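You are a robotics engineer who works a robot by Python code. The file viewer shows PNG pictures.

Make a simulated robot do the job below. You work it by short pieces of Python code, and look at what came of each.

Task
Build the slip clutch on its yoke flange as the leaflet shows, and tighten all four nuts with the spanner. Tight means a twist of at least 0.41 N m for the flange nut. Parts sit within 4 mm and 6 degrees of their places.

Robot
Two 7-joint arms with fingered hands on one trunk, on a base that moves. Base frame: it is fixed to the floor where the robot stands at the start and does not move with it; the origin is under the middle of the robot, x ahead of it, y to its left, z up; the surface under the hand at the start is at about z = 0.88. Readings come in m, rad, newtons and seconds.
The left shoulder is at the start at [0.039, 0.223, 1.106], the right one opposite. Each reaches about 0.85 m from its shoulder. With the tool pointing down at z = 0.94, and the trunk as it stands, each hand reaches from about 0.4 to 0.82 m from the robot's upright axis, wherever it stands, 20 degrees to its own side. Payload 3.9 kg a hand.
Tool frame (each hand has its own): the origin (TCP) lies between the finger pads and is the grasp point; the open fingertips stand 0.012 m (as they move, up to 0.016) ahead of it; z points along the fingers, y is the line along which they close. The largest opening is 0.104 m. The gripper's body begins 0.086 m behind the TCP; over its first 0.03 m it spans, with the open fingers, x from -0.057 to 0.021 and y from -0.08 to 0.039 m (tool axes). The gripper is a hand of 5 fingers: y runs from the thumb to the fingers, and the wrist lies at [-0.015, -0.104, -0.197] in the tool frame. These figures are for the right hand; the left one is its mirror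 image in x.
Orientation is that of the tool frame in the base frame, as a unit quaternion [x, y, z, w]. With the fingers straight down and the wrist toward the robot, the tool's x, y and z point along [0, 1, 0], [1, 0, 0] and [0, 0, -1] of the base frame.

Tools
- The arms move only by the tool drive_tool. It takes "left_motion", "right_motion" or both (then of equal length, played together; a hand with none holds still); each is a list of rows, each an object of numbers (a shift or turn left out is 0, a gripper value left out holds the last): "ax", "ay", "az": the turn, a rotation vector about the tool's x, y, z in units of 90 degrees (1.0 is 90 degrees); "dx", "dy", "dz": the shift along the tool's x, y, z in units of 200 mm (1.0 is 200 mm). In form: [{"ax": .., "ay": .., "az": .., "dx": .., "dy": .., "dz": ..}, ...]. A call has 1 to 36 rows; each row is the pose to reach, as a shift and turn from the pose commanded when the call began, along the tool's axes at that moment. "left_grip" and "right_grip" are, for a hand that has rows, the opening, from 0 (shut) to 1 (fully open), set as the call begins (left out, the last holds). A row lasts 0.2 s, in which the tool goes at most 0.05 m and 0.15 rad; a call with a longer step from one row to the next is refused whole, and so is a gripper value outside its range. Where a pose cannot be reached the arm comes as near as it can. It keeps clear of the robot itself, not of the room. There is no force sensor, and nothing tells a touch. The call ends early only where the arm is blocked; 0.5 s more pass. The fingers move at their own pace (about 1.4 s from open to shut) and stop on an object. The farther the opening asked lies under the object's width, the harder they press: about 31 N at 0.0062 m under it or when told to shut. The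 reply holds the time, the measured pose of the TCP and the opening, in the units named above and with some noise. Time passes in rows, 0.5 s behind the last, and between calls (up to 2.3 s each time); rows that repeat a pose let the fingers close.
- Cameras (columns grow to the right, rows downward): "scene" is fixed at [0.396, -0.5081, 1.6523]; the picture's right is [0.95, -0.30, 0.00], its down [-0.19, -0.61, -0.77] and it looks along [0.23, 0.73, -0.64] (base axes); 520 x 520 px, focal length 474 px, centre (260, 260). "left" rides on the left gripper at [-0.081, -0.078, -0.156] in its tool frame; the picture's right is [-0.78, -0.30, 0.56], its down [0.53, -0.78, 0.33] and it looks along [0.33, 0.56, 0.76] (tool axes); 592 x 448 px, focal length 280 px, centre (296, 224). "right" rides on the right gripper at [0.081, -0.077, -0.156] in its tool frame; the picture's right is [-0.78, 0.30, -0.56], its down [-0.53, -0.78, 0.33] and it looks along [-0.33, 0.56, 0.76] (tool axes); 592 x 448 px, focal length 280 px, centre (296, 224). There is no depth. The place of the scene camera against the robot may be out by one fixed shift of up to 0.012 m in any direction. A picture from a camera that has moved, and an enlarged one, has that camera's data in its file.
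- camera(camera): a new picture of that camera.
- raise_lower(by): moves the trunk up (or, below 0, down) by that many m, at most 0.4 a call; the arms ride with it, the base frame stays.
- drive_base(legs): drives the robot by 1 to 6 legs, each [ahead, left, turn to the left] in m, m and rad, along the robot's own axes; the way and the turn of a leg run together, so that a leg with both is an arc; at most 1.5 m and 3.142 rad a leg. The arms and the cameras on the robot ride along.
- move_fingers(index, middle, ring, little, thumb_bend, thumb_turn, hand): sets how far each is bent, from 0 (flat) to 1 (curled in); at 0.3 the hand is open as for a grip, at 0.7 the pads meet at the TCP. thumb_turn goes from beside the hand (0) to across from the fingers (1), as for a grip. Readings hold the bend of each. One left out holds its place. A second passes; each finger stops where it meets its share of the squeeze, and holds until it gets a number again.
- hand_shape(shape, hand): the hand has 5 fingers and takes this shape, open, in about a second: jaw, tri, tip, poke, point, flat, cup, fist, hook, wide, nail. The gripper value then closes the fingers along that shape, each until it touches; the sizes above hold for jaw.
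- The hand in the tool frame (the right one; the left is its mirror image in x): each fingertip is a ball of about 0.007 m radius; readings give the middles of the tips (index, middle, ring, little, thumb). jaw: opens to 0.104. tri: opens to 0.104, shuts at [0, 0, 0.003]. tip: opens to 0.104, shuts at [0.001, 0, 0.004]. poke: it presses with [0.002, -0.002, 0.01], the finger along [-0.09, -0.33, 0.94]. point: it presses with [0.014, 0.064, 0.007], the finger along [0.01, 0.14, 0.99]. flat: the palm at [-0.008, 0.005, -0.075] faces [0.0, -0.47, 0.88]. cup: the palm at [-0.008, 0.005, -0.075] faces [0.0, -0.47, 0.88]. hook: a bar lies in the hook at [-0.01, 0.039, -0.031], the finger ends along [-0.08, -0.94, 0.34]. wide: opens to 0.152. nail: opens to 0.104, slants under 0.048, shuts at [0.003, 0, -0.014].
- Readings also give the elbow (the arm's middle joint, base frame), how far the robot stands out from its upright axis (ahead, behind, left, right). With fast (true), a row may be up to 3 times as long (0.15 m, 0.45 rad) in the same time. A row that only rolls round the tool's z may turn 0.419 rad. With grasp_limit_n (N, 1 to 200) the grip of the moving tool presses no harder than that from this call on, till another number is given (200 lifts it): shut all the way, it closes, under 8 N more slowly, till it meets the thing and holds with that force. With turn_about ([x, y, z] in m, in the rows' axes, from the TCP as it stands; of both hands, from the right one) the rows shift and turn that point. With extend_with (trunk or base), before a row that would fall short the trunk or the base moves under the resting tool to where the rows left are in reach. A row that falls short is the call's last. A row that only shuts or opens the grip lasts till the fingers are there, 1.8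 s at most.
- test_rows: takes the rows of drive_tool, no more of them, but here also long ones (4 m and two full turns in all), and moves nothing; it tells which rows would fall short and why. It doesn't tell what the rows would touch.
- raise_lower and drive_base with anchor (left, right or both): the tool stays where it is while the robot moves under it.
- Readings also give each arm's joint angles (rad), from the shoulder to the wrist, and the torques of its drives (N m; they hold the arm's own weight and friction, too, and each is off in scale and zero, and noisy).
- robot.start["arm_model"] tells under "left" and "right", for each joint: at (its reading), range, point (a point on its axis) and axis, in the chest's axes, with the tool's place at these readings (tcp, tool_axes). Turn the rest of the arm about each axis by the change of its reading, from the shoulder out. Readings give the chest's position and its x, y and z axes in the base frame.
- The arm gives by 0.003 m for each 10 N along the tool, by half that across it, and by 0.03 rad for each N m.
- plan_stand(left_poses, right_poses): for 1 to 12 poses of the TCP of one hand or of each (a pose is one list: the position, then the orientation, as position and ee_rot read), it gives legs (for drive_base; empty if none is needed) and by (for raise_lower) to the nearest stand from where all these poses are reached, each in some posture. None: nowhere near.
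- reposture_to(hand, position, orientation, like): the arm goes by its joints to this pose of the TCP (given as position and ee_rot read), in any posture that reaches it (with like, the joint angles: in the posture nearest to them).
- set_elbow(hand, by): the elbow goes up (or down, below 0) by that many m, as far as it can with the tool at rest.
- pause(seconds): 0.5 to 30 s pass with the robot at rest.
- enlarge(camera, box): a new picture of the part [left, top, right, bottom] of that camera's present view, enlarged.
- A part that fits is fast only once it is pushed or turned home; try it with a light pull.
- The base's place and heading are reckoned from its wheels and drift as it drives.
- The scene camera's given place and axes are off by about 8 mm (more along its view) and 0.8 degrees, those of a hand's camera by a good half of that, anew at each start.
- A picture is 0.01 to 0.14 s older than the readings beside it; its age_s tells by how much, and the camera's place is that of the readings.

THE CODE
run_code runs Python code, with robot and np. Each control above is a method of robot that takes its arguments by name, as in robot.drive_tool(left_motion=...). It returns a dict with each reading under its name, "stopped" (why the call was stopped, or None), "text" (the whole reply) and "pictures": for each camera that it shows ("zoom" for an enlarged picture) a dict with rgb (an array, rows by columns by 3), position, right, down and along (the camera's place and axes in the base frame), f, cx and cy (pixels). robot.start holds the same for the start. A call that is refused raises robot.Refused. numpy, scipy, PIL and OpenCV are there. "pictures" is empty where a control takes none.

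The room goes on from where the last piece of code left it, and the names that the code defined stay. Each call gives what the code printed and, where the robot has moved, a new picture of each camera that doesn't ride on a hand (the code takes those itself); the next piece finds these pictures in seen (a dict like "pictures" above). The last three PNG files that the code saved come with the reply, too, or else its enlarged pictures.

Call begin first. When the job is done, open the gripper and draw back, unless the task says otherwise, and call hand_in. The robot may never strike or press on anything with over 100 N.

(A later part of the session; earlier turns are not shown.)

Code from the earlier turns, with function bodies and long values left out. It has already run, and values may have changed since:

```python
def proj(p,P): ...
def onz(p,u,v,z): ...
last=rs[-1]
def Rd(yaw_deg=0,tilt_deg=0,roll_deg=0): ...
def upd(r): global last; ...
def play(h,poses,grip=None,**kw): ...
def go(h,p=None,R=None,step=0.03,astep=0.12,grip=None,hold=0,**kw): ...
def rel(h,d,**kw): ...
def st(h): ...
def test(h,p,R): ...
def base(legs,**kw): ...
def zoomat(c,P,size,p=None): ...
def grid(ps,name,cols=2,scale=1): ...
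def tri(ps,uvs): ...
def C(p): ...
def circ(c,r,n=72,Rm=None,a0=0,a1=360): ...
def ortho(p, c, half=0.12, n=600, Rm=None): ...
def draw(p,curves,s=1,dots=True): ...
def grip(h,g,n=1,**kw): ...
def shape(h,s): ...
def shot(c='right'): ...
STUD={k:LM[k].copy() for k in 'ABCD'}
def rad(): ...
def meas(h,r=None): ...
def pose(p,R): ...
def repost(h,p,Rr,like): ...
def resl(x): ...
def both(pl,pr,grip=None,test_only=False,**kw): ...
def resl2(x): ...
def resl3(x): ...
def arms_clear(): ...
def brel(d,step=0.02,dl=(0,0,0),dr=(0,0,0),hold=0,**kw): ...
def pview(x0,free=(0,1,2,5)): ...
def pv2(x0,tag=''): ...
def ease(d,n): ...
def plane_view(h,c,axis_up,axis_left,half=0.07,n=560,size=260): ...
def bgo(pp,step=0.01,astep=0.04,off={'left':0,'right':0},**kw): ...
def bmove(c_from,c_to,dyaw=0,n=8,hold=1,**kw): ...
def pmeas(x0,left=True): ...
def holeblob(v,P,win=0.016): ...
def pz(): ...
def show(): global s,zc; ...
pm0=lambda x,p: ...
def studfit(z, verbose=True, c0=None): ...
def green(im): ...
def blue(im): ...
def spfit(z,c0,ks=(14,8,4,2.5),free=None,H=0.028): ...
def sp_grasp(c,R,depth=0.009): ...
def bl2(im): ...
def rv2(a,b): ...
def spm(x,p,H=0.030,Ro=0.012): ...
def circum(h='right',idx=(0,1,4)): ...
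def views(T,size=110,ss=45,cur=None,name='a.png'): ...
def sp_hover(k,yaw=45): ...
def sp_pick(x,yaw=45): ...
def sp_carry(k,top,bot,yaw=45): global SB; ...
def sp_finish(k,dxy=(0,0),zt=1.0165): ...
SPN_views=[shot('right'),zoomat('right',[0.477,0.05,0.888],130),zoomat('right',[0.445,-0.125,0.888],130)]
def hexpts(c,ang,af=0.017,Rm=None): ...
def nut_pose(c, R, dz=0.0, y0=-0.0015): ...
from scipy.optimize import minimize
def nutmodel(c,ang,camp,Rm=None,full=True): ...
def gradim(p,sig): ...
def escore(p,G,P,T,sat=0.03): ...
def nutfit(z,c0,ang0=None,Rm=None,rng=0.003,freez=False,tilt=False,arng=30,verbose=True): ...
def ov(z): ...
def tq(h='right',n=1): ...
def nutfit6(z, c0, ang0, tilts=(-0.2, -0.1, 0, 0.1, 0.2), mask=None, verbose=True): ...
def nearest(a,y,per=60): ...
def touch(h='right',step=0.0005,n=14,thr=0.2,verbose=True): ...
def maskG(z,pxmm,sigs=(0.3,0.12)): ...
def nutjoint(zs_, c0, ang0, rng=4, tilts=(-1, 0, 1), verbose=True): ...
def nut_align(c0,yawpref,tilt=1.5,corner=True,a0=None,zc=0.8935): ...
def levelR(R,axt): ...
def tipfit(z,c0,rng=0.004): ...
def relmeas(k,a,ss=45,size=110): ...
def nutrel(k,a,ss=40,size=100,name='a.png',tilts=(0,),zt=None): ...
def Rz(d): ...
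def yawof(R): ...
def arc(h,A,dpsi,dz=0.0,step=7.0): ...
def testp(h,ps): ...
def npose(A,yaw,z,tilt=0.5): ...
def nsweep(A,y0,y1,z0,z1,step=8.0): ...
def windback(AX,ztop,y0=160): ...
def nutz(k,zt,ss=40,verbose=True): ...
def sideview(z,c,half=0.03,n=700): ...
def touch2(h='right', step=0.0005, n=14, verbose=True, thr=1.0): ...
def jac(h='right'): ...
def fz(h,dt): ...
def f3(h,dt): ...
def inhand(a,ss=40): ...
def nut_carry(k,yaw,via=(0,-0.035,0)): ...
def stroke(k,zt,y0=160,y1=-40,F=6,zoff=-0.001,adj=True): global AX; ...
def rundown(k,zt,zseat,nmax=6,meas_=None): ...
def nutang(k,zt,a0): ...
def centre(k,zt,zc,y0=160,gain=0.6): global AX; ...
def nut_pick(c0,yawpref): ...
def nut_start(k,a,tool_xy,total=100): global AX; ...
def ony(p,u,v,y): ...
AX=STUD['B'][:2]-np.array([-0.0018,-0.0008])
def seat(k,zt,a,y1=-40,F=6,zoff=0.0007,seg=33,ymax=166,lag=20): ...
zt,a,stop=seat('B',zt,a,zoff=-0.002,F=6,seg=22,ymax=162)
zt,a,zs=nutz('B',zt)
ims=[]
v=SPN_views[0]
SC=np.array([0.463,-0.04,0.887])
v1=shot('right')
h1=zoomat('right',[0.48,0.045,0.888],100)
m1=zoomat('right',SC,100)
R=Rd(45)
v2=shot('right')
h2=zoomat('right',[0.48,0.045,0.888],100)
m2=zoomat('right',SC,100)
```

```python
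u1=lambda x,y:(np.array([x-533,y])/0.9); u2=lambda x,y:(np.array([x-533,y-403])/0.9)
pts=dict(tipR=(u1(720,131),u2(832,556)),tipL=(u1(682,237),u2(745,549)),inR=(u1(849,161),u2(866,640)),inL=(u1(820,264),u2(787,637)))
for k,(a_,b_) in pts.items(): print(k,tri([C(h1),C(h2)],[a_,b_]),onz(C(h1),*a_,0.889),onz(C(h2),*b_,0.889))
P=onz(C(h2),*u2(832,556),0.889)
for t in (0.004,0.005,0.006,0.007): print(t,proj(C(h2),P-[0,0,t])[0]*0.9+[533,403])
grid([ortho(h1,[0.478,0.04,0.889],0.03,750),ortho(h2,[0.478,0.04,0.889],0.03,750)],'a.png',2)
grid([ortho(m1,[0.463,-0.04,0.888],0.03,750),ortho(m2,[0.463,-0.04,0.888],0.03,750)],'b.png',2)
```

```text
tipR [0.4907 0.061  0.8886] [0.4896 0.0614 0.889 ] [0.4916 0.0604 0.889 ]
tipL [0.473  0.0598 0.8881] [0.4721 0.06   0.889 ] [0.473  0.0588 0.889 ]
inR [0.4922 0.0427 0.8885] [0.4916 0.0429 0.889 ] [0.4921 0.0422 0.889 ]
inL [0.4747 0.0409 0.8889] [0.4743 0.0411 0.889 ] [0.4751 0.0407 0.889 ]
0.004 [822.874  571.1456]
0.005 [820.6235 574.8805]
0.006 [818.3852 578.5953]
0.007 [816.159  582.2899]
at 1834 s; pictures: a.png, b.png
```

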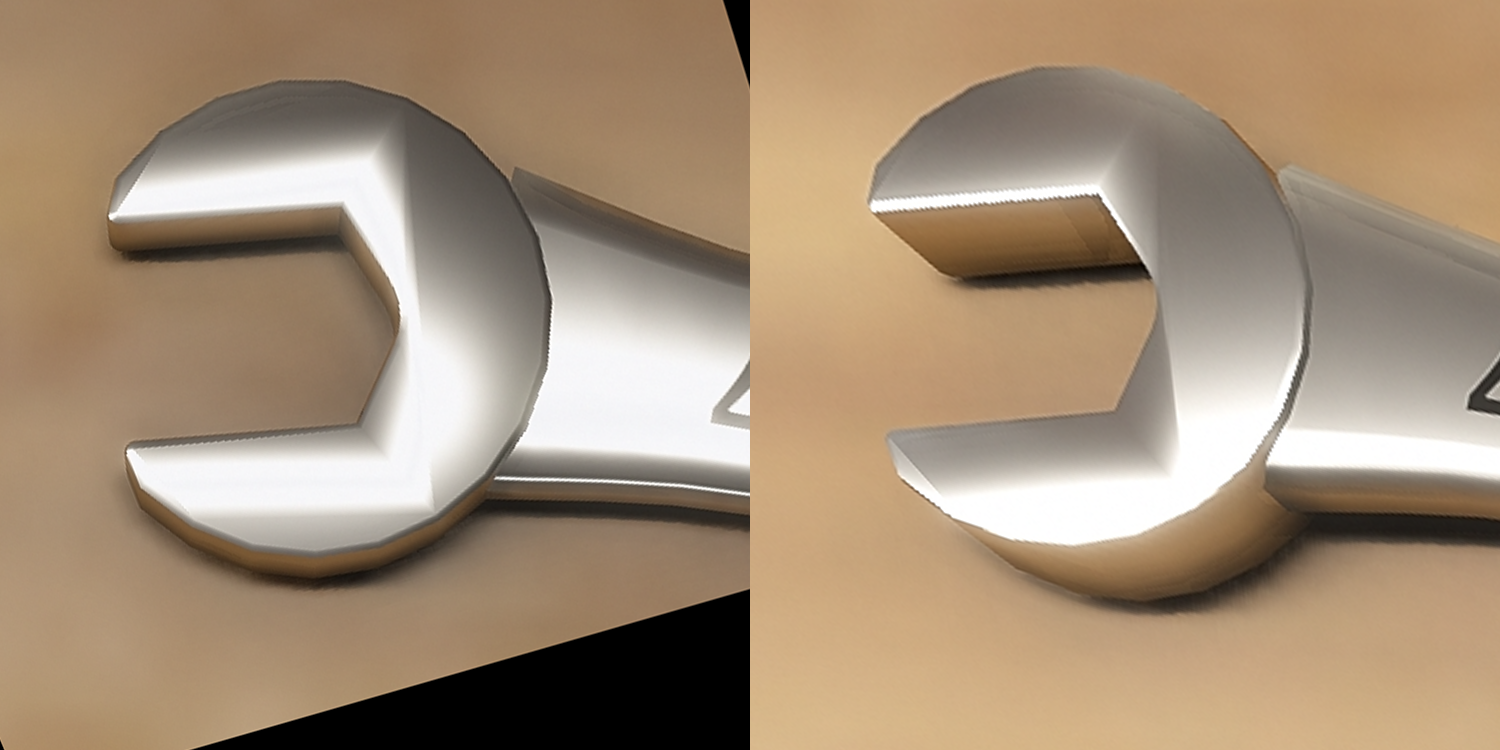

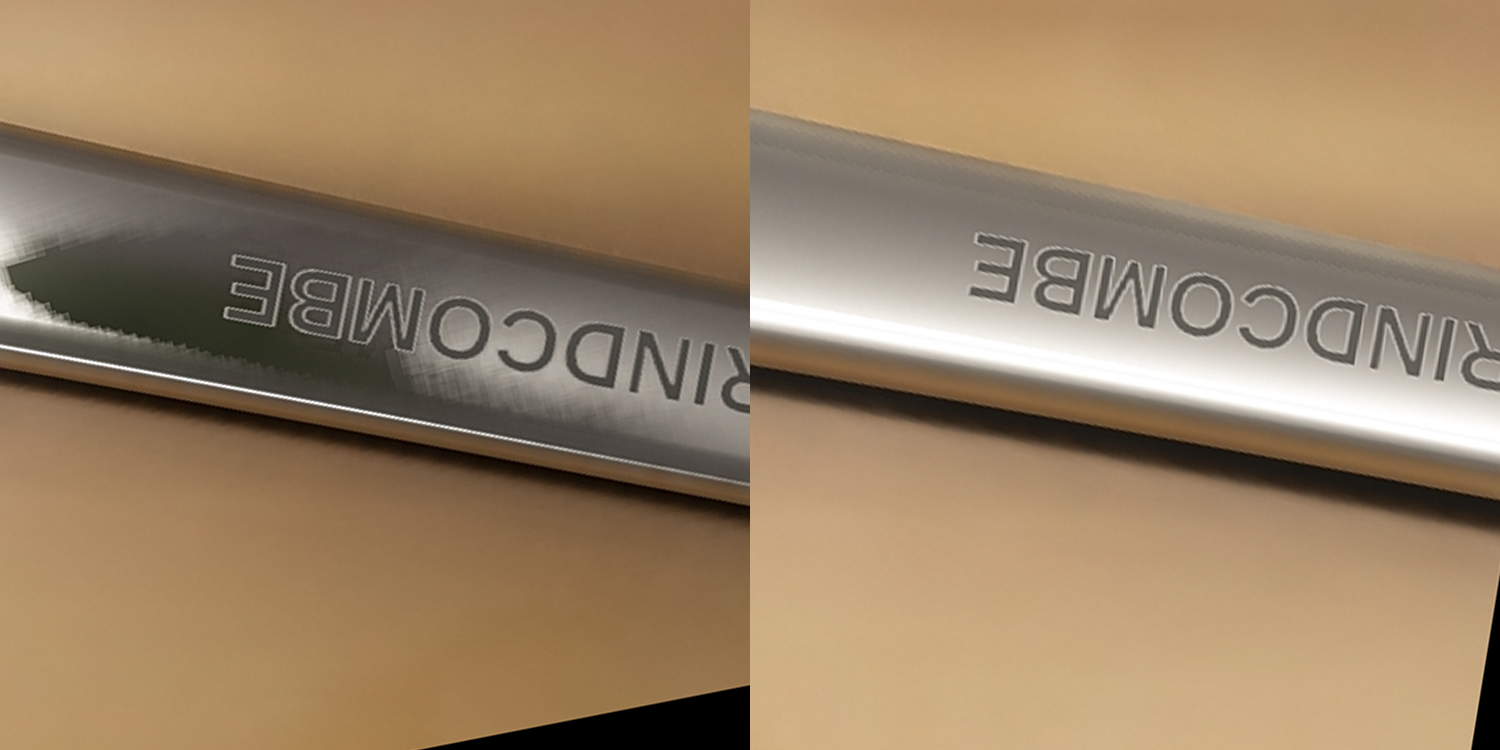

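```python
SEAT0=np.array([0.4830,0.0467,0.8855]); HAZ=80.05; ud=np.array([np.cos(np.radians(HAZ)),np.sin(np.radians(HAZ)),0])
G=SEAT0-0.086*ud; print(G)
HOME=dict(seat=SEAT0.copy(),az=HAZ,scene=shot('scene'))
rel('right',[0,0,0.04]); R=Rd(HAZ-90)
go('right',[G[0],G[1],0.95],R)
shape('right','nail'); grip('right',0.30,3,grasp_limit_n=5); print(last['right_fingertips'],last['right_width'],last['right_bend'])
T=np.array(last['right_fingertips']); mid=(T[0]+T[4])/2; print(mid)
go('right',np.r_[(G-R@mid)[:2],0.90],R,step=0.01,hold=3); st('right')
z=zoomat('right',G,130); zs=zoomat('scene',G,70); r=shot('right')
grid([draw(z,[G[None]]),zs,r],'a.png',2,1.3)
```

```text
[ 0.4681 -0.038   0.8855]
[[0.0023, 0.0222, -0.0139], [-0.0091, -0.0038, -0.0467], [-0.0247, -0.0068, -0.0548], [-0.0356, -0.0085, -0.0614], [0.0026, -0.0245, -0.0152]] 0.0335 [0.7, 0.93, 0.95, 0.96, 0.49, 1.0]
[ 0.0024 -0.0011 -0.0146]
right p [ 0.4675 -0.0406  0.8997] err mm [-1.3  0.  -0.3] deg [0.   0.   0.13] w 0.0335 q [ 1.    1.38 -1.46  2.08  0.6  -0.92  1.23] t 1841.6
at 1842 s; pictures: scene, a.png
```

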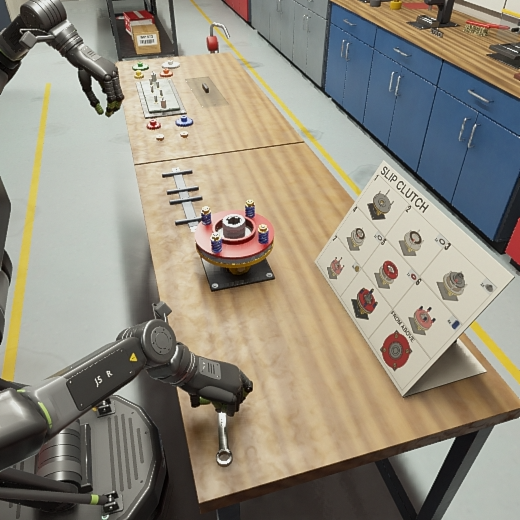

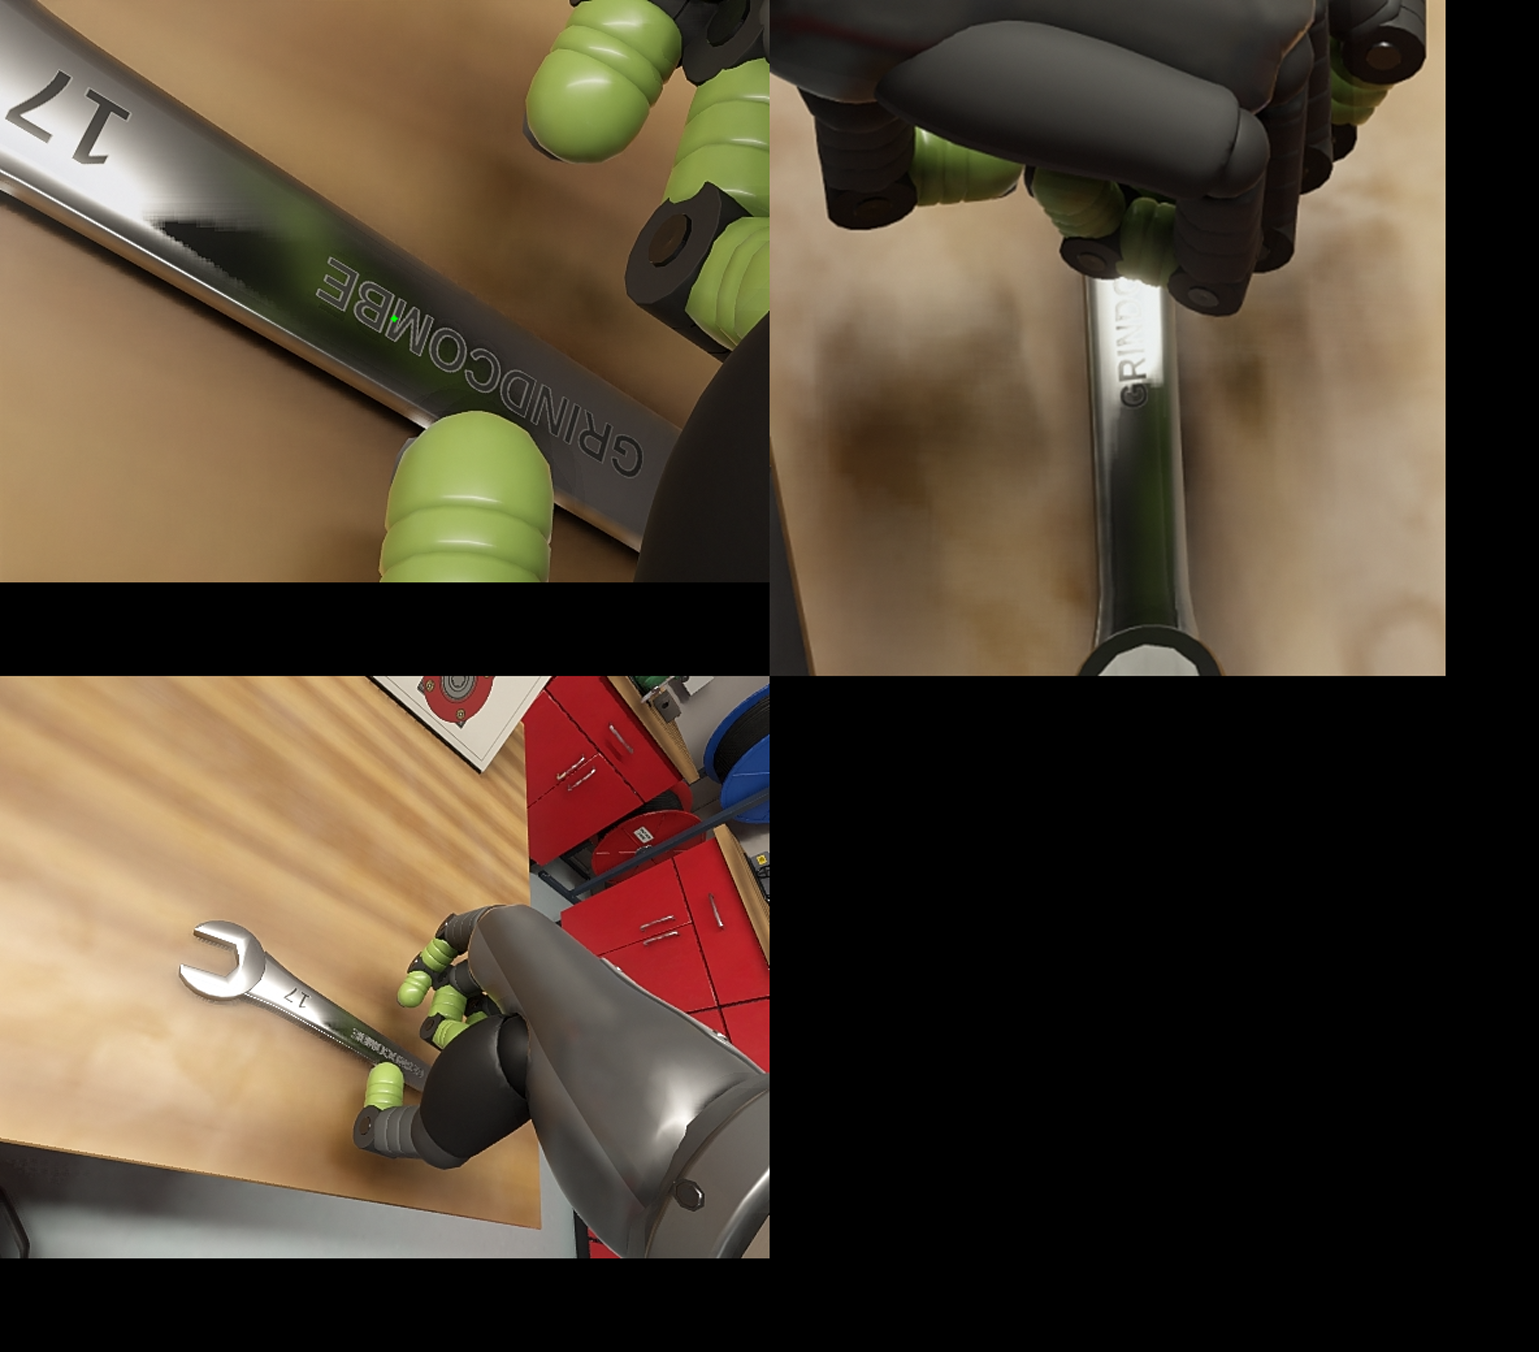

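```python
rel('right',[0.0008,0,-0.017],step=0.006,hold=2)
ok=touch2(n=20,step=0.0006,thr=1.5); st('right'); print(last['right_fingertips'])
z=zoomat('right',G,130); zs=zoomat('scene',G,70)
grid([draw(z,[G[None]]),zs],'a.png',2,1.3)
```

```text
0.8824 0.8833 [ 7.46  7.    6.53  0.6  -0.33  0.21  0.2 ] 0.2
0.8818 0.8814 [ 7.48  7.83  6.64  0.6  -0.29  0.2   0.18] 0.1
0.8812 0.8804 [ 7.41  7.67  6.36  0.97 -0.33  0.23  0.23] 0.0
0.8806 0.8803 [ 7.8   7.53  6.88  0.66 -0.22  0.14  0.16] 0.2
0.88 0.8787 [ 8.06  7.95  6.83  1.05 -0.16  0.04  0.15] 0.5
0.8794 0.8792 [ 8.08  7.72  6.57  0.86 -0.25  0.17  0.16] 0.1
0.8788 0.8779 [ 7.54  6.88  6.53  0.5  -0.31  0.25  0.21] 0.0
0.8782 0.8777 [ 7.8   7.08  6.68  0.87 -0.25  0.17  0.19] 0.1
0.8776 0.8782 [ 7.45  7.86  6.38  0.78 -0.3   0.21  0.2 ] 0.2
0.877 0.878 [ 7.41  7.77  6.55  0.59 -0.25  0.21  0.18] 0.4
0.8764 0.8754 [ 7.36  6.84  6.45  0.76 -0.33  0.22  0.21] 0.1
0.8758 0.8758 [ 7.96  7.13  6.82  0.52 -0.21  0.09  0.15] 0.4
0.8752 0.8755 [ 7.33  7.66  6.38  0.55 -0.31  0.2   0.21] 0.3
0.8746 0.8741 [ 7.35  7.96  6.35  0.7  -0.28  0.24  0.17] 0.4
0.874 0.873 [ 7.36  7.81  6.43  0.8  -0.3   0.21  0.19] 0.2
0.8734 0.8713 [ 5.95  8.07  5.13  0.27 -0.03 -0.11  0.14] 4.4
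right p [ 0.4703 -0.0416  0.8713] err mm [ 0.7 -1.  -2.1] deg [-0.01 -0.16  0.29] w 0.0312 q [ 0.95  1.35 -1.47  2.02  0.53 -0.87  1.28] t 1852.5
[[0.0022, 0.0221, -0.0141], [-0.0091, -0.0038, -0.0467], [-0.0247, -0.0068, -0.0548], [-0.0356, -0.0085, -0.0614], [0.0026, -0.0245, -0.0152]]
at 1853 s; pictures: scene, a.png
```

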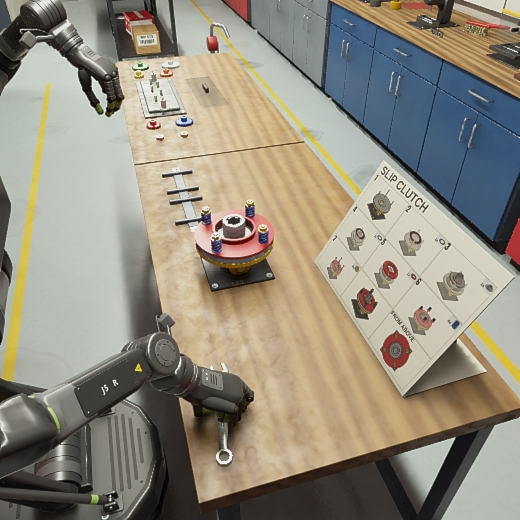

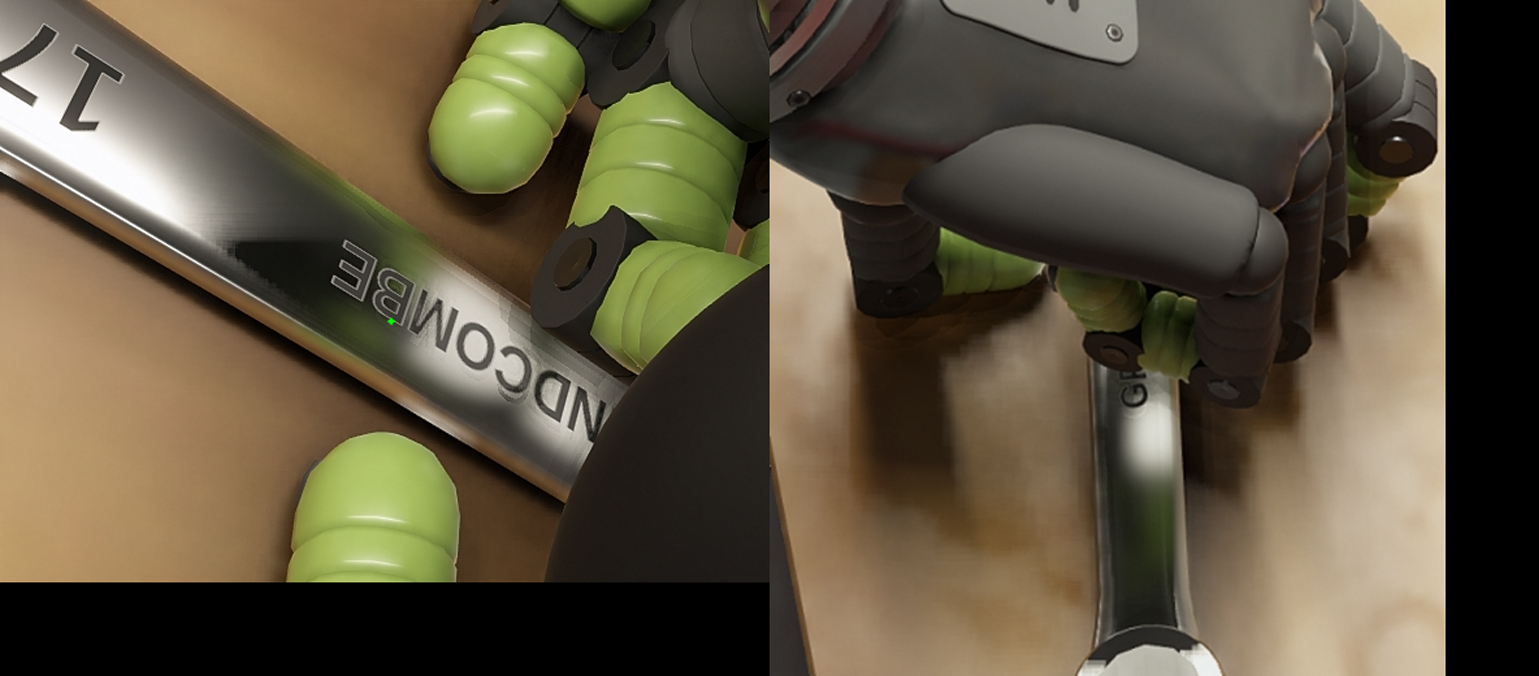

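```python
grip('right',0.0,1,grasp_limit_n=5); grip('right',0.0,2); st('right'); print(last['right_fingertips'],tq())
z0=zoomat('right',G,130)
rel('right',[0,0,0.010],step=0.005,hold=2); st('right'); print(last['right_fingertips'],tq())
z=zoomat('right',G+[0,0,0.01],130); zs=zoomat('scene',G,150); r=shot('right')
grid([z0,z,r,zs],'a.png',2,1.3)
```

```text
right p [ 0.4696 -0.0424  0.8727] err mm [-0.  -1.8 -0.7] deg [0.   0.   0.22] w 0.0135 q [ 0.95  1.35 -1.47  2.02  0.53 -0.87  1.28] t 1854.5
[[0.0028, 0.0135, -0.0137], [-0.009, -0.0036, -0.0544], [-0.0239, -0.0066, -0.0615], [-0.0357, -0.0078, -0.068], [0.0034, -0.0144, -0.0151]] [6.64 7.39 5.32 0.78 0.05 0.11 0.13]
right p [ 0.4696 -0.0417  0.8813] err mm [-0.  -1.1 -2.1] deg [0.   0.   0.22] w 0.0102 q [ 0.96  1.36 -1.46  2.04  0.56 -0.88  1.26] t 1855.5
[[0.0045, 0.012, -0.0135], [-0.0094, -0.0025, -0.0566], [-0.0252, -0.0049, -0.0642], [-0.0354, -0.0059, -0.0692], [0.0032, -0.0149, -0.0144]] [ 8.77  7.81  7.29  1.21 -0.28  0.3   0.18]
at 1856 s; pictures: scene, a.png
```

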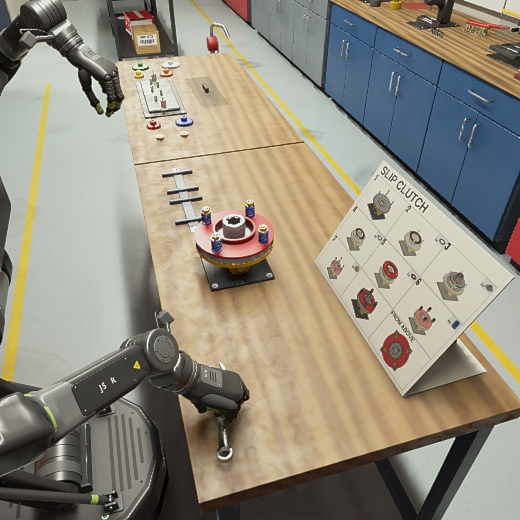

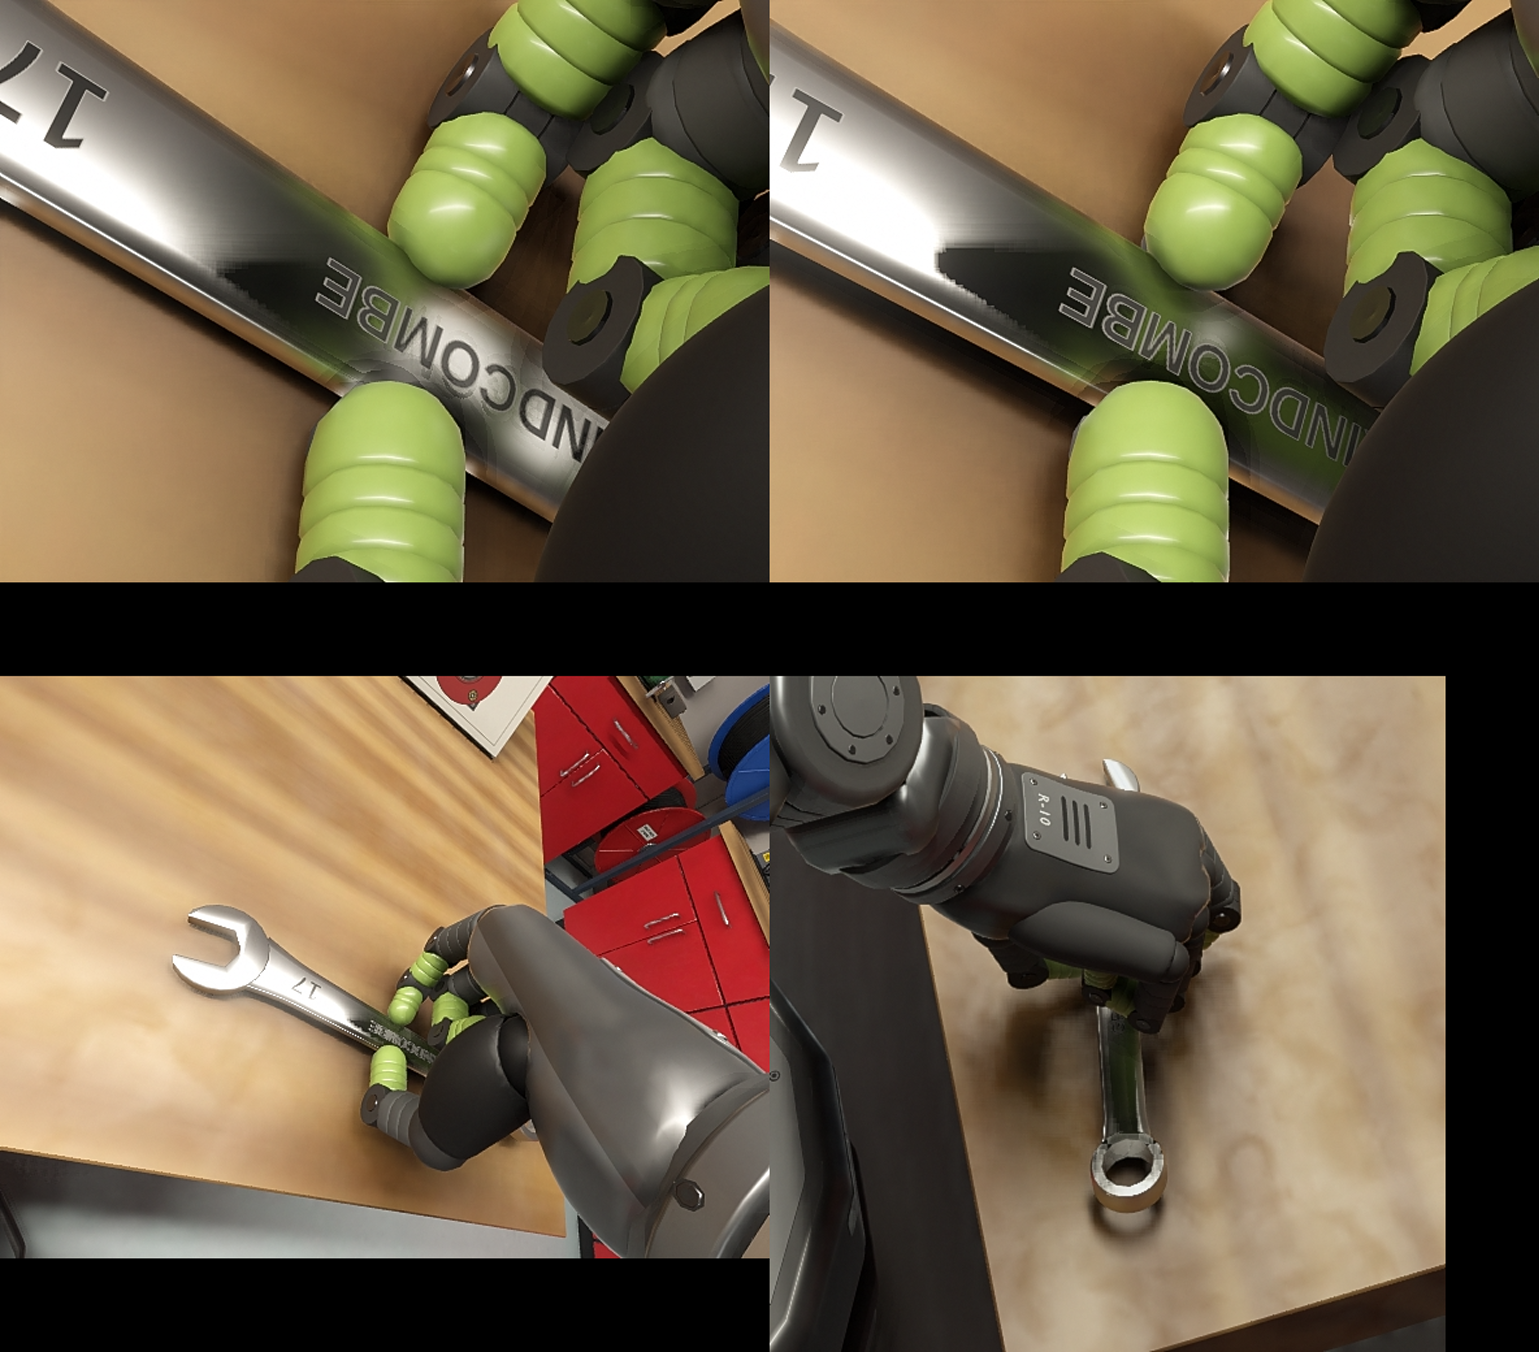

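```python
def spanmodel():
    P=[];T=[]
    def seg(a,b,n):
        a=np.array(a,float);b=np.array(b,float); s=np.linspace(0.08,0.92,n)[:,None]; P.append(a+s*(b-a)); T.append(np.tile((b-a)/np.linalg.norm(b-a),(n,1)))
    for sg in (1,-1):
        seg([-4.9,8.85*sg,0],[13.7,9.0*sg,0],14); seg([-4.9,8.85*sg,0],[-8.6,1.5*sg,0],6)
    P.append(circ([-2.1,0,0],18.9,44,None,38,322)); T.append(circ([0,0,0],1,44,None,128,412))
    return np.vstack(P)/1000,np.vstack(T)
SPM=spanmodel()
HD=Rz(-14.6)@np.array([-1.,0,0]); HN=Rz(-14.6)@np.array([0,1.,0])   # handle direction in the jaw frame
def shank(s0=0.05,s1=0.075,n=8):
    s=np.linspace(s0,s1,n)[:,None]; return np.vstack([s*HD+0.0092*sg*HN+[0,0,-0.0028] for sg in (1,-1)]),np.tile(HD,(2*n,1))
def spanfit(z,c0,az0,Rm=None,rng=0.005,arng=8,freez=False,tilt=False,verbose=True):
    # c0: seat point on the head's top face ; az0: azimuth of the jaw
    p=C(z); cp=p['position']; c0=np.array(c0,float); Rm=np.eye(3) if Rm is None else Rm; pxmm=p['f']/np.linalg.norm(cp-c0)/1000
    G=gradim(z,max(1.0,0.45*pxmm)); g=np.arange(-rng,rng+1e-9,0.0008); cand=[]
    for a in az0+np.arange(-arng,arng+.1,4):
        Rr=Rm@Rz(a); P=SPM[0]@Rr.T+c0; T=SPM[1]@Rr.T
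        cand+=[(escore(p,G,P+[dx,dy,0],T),dx*1000,dy*1000,a) for dx in g for dy in g]
    b=max(cand); x=np.r_[b[1:3],b[3]/5,0,0,0]; fr=[0,1,2]+([3] if freez else [])+([4,5] if tilt else []); ray_=(c0-cp)/abs((c0-cp)[2])
    def unpack(x): return c0+np.r_[x[:2],0]/1000+ray_*x[3]*0.004, x[2]*5, rv2(x[4]*0.08,x[5]*0.08)@Rm
    for sg in (0.35,0.14):
        G=gradim(z,max(0.8,sg*pxmm))
        def f(y):
            xx=x.copy(); xx[fr]=y; c,a,Rt=unpack(xx); Rr=Rt@Rz(a); return -escore(p,G,SPM[0]@Rr.T+c,SPM[1]@Rr.T)
        y0=x[fr]; s=minimize(f,y0,method='Nelder-Mead',options=dict(initial_simplex=np.vstack([y0,y0+np.eye(len(fr))*sg]),xatol=0.005,fatol=1e-5)); x[fr]=s.x
    c,a,Rt=unpack(x); Rr=Rt@Rz(a); z['ov']=SPM[0]@Rr.T+c
    if verbose: print('span',c.round(4),'az',round(a,1),'score',round(-s.fun,2),'axis',Rt[:,2].round(3))
    return c,a,Rt
for z in (h1,h2): spanfit(z,[0.483,0.0467,0.8885],94.7,freez=True)
def spanlook(c0,az0,size=120,**kw):
    z=zoomat('right',c0,size); c,a,Rt=spanfit(z,c0,az0,**kw); p,Rr=meas('right'); print('   in tool',(Rr.T@(c-p)*1000).round(1),'jaw az - yaw',round((a-yawof(Rr))%360,1)); return c,a,z
c,a,za=spanlook([0.483,0.0467,0.896],94.7,freez=True)
grip('right',0.0,1,grasp_limit_n=20); grip('right',0.0,4); print(last['right_fingertips'])
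c,a,zb=spanlook(c,a,freez=True); zc_=zoomat('right',G+[0,0,0.01],130); zs=zoomat('scene',G,150)
grid([ov(za),ov(zb),zc_,zs],'a.png',2,1.3)
```

```text
span [0.4813 0.0472 0.8922] az 94.7 score 0.72 axis [0. 0. 1.]
span [0.4823 0.0453 0.8904] az 95.9 score 0.6 axis [0. 0. 1.]
span [0.4776 0.0494 0.8955] az 88.5 score 0.26 axis [0. 0. 1.]
   in tool [ 91.2  -7.5 -14.2] jaw az - yaw 98.2
[[0.0045, 0.012, -0.0135], [-0.0092, -0.004, -0.0516], [-0.0251, -0.0061, -0.06], [-0.036, -0.0067, -0.0643], [0.0032, -0.0149, -0.0144]]
span [0.4786 0.0479 0.8907] az 98.7 score 0.67 axis [0. 0. 1.]
   in tool [89.8 -6.3 -9.2] jaw az - yaw 108.5
at 1857 s; pictures: scene, a.png
```

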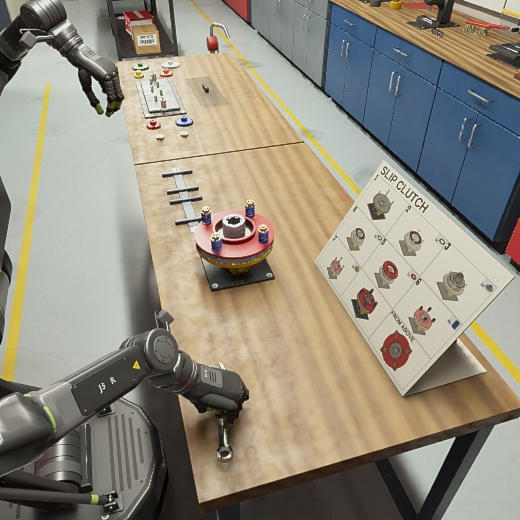

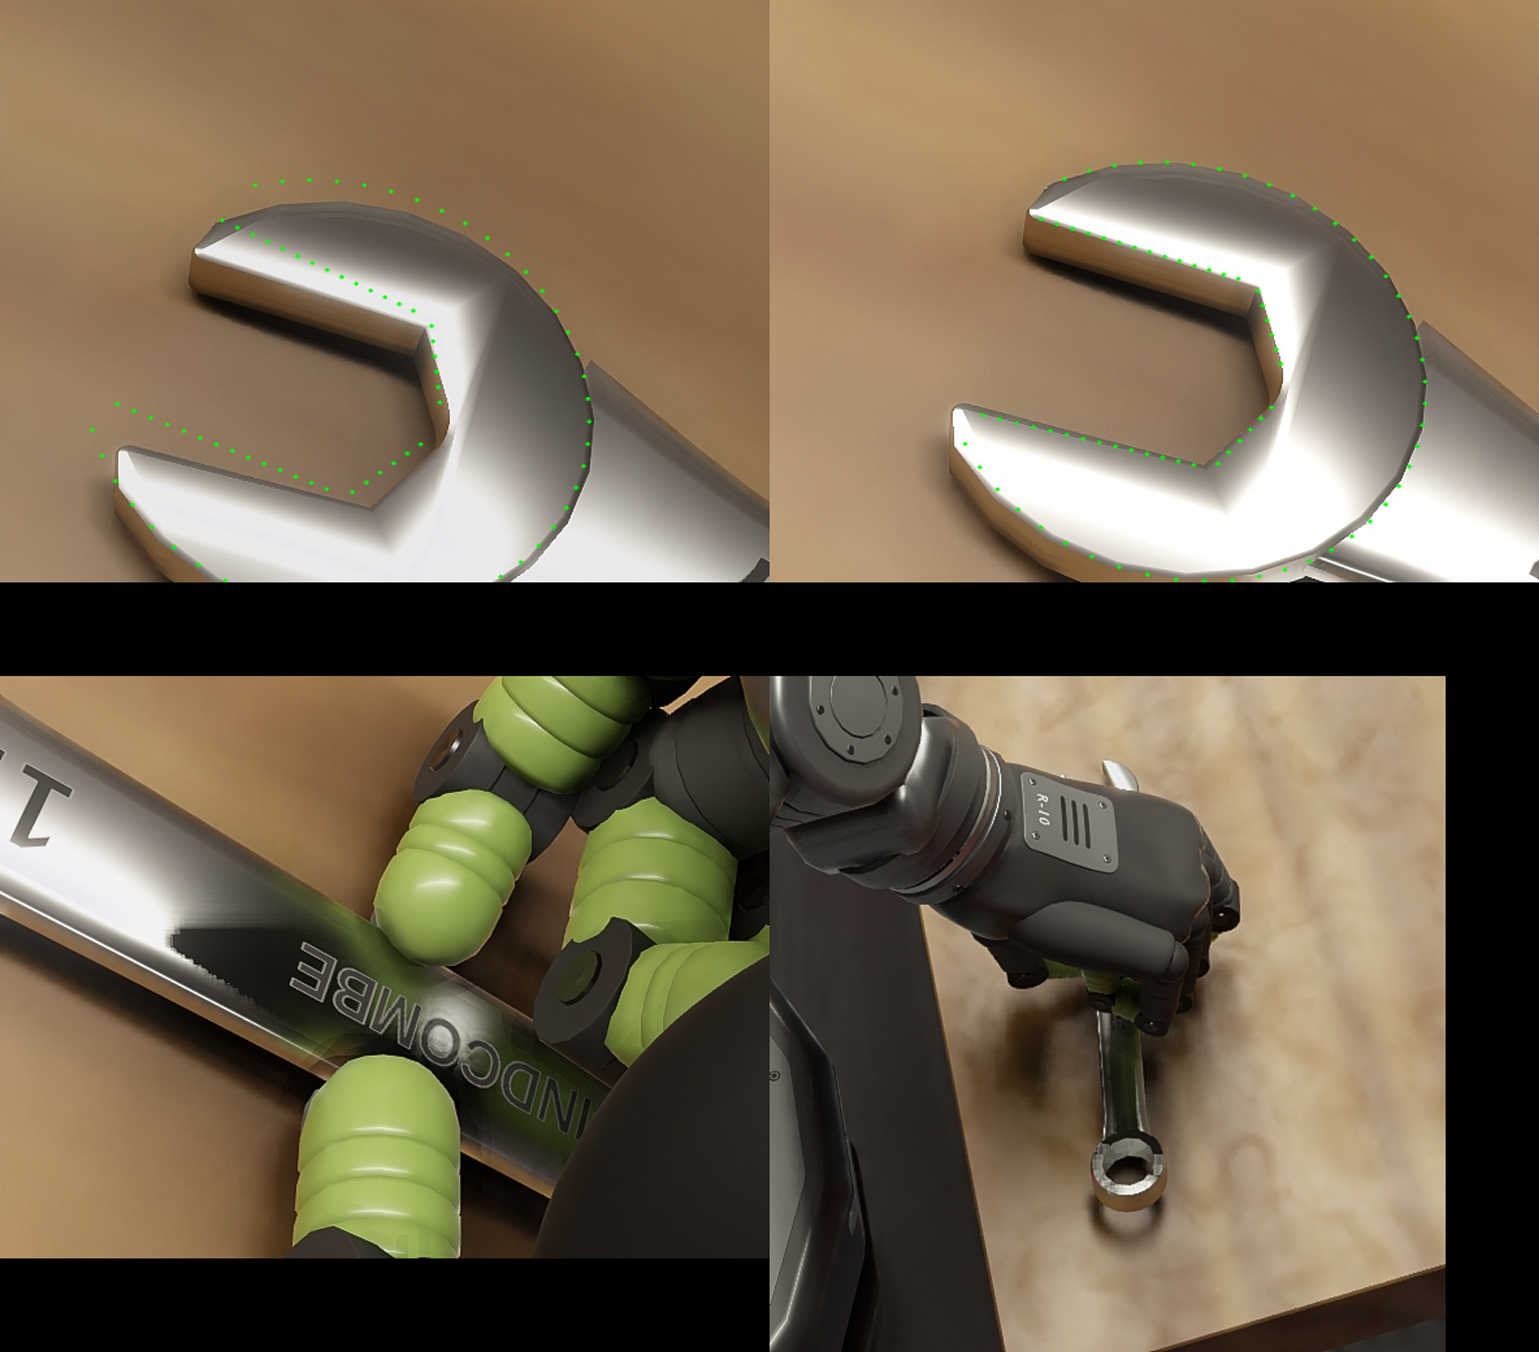

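```python
rel('right',[0,0,-0.0095],step=0.004,hold=2); print(tq())
c,a,z1=spanlook([0.479,0.048,0.8885],98,freez=True)
rel('right',[0,0,0.012],step=0.004,hold=3); print(tq(),last['right_fingertips'])
c,a,z2=spanlook(c+[0,0,0.004],a,freez=True); zs=zoomat('scene',G,150)
upd(robot.pause(seconds=3)); c,a,z3=spanlook(c,a,freez=True)
grid([ov(z1),ov(z2),ov(z3),zs],'a.png',2,1.2)
```

```text
[6.56 6.77 5.51 0.88 0.06 0.24 0.17]
span [0.482  0.0483 0.8895] az 95.6 score 0.7 axis [0. 0. 1.]
   in tool [ 90.9  -3.1 -14.6] jaw az - yaw 105.3
[ 8.65  7.61  7.16  0.64 -0.32  0.24  0.19] [[0.0045, 0.012, -0.0135], [-0.0092, -0.004, -0.0516], [-0.0251, -0.0061, -0.06], [-0.036, -0.0067, -0.0643], [0.0029, -0.015, -0.0149]]
span [0.4819 0.0488 0.8921] az 98.0 score 0.64 axis [0. 0. 1.]
   in tool [90.4 -3.6 -7.3] jaw az - yaw 107.8
span [0.482  0.0477 0.8856] az 96.8 score 0.34 axis [0. 0. 1.]
   in tool [89.3 -3.4 -0.4] jaw az - yaw 106.5
at 1863 s; pictures: scene, a.png
```

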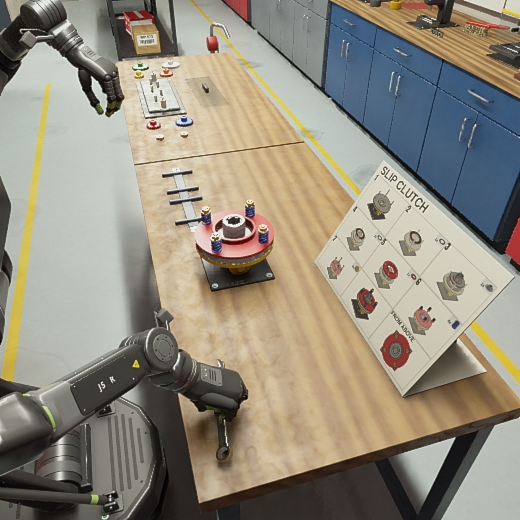

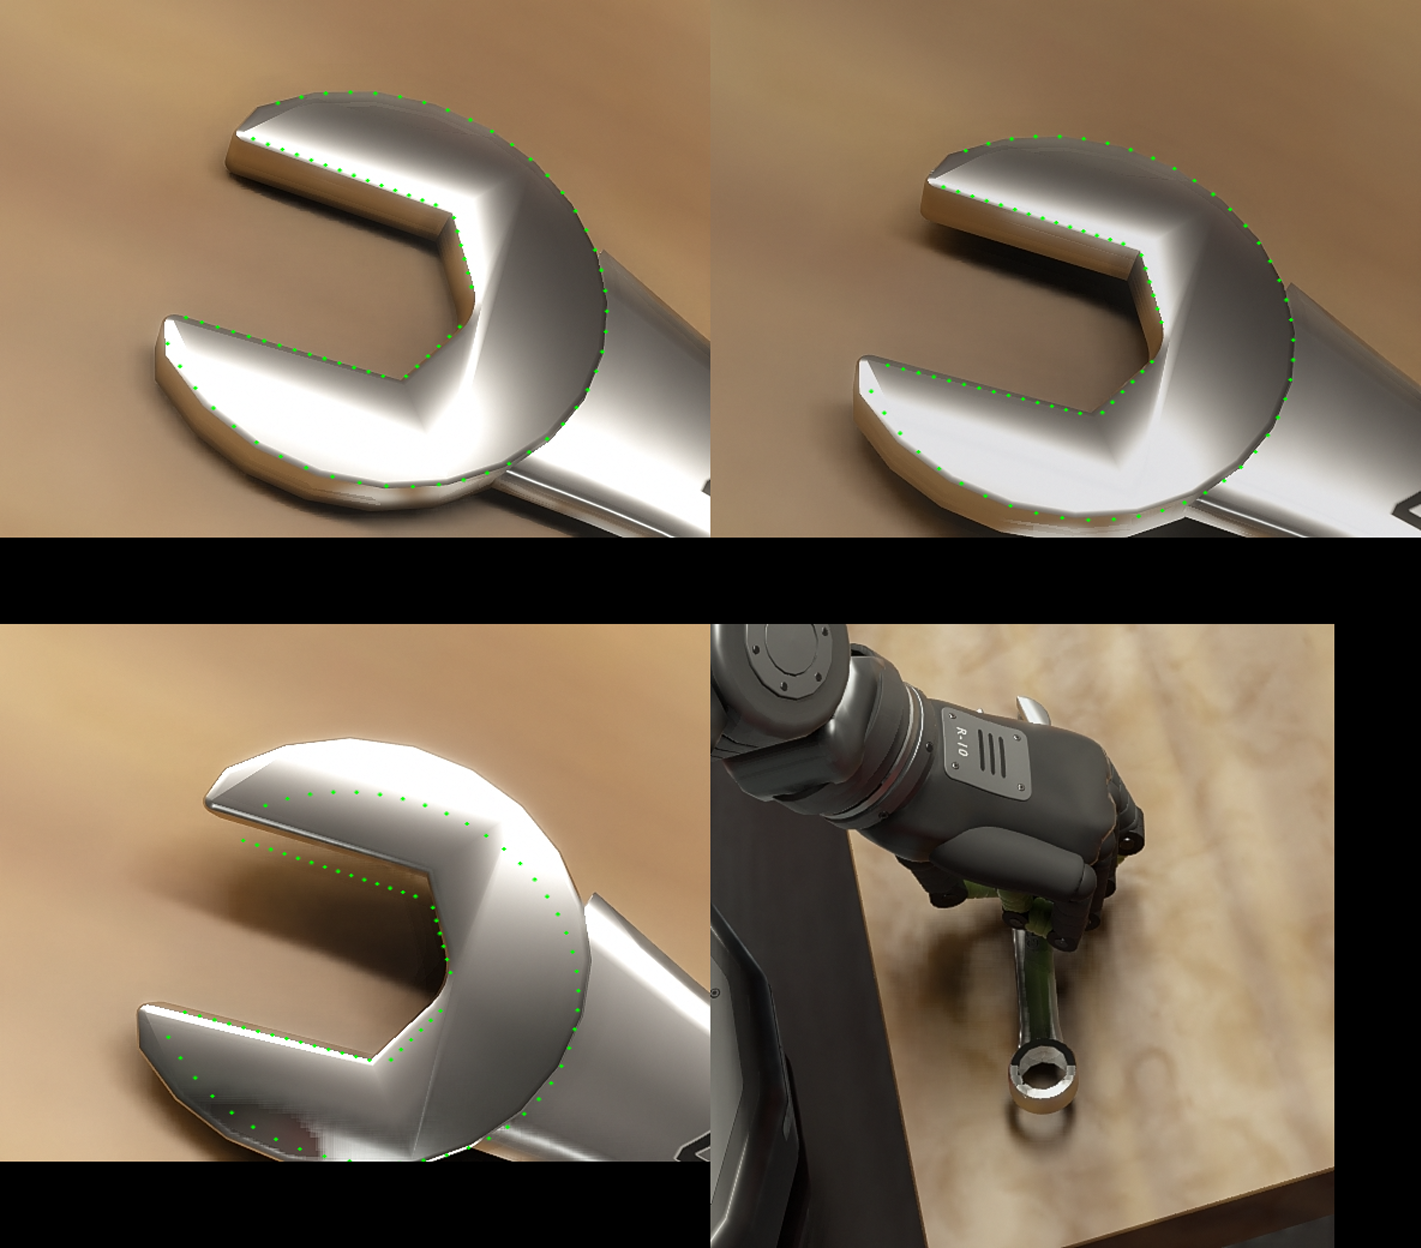

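```python
z0=zoomat('right',G+[0,0,0.01],160)
rel('right',[0,0,-0.010],step=0.005); grip('right',0.3,3,grasp_limit_n=5); rel('right',[0,0,0.03],step=0.01,hold=1)
r=shot('right'); c,a,z1=spanlook([0.482,0.047,0.8885],95,rng=0.008,arng=12)
grid([z0,r,ov(z1)],'a.png',2,1.2)
```

```text
span [0.4812 0.0479 0.8885] az 98.2 score 0.7 axis [0. 0. 1.]
   in tool [90.7 -2.4 16.6] jaw az - yaw 107.9
at 1866 s; pictures: scene, a.png
```

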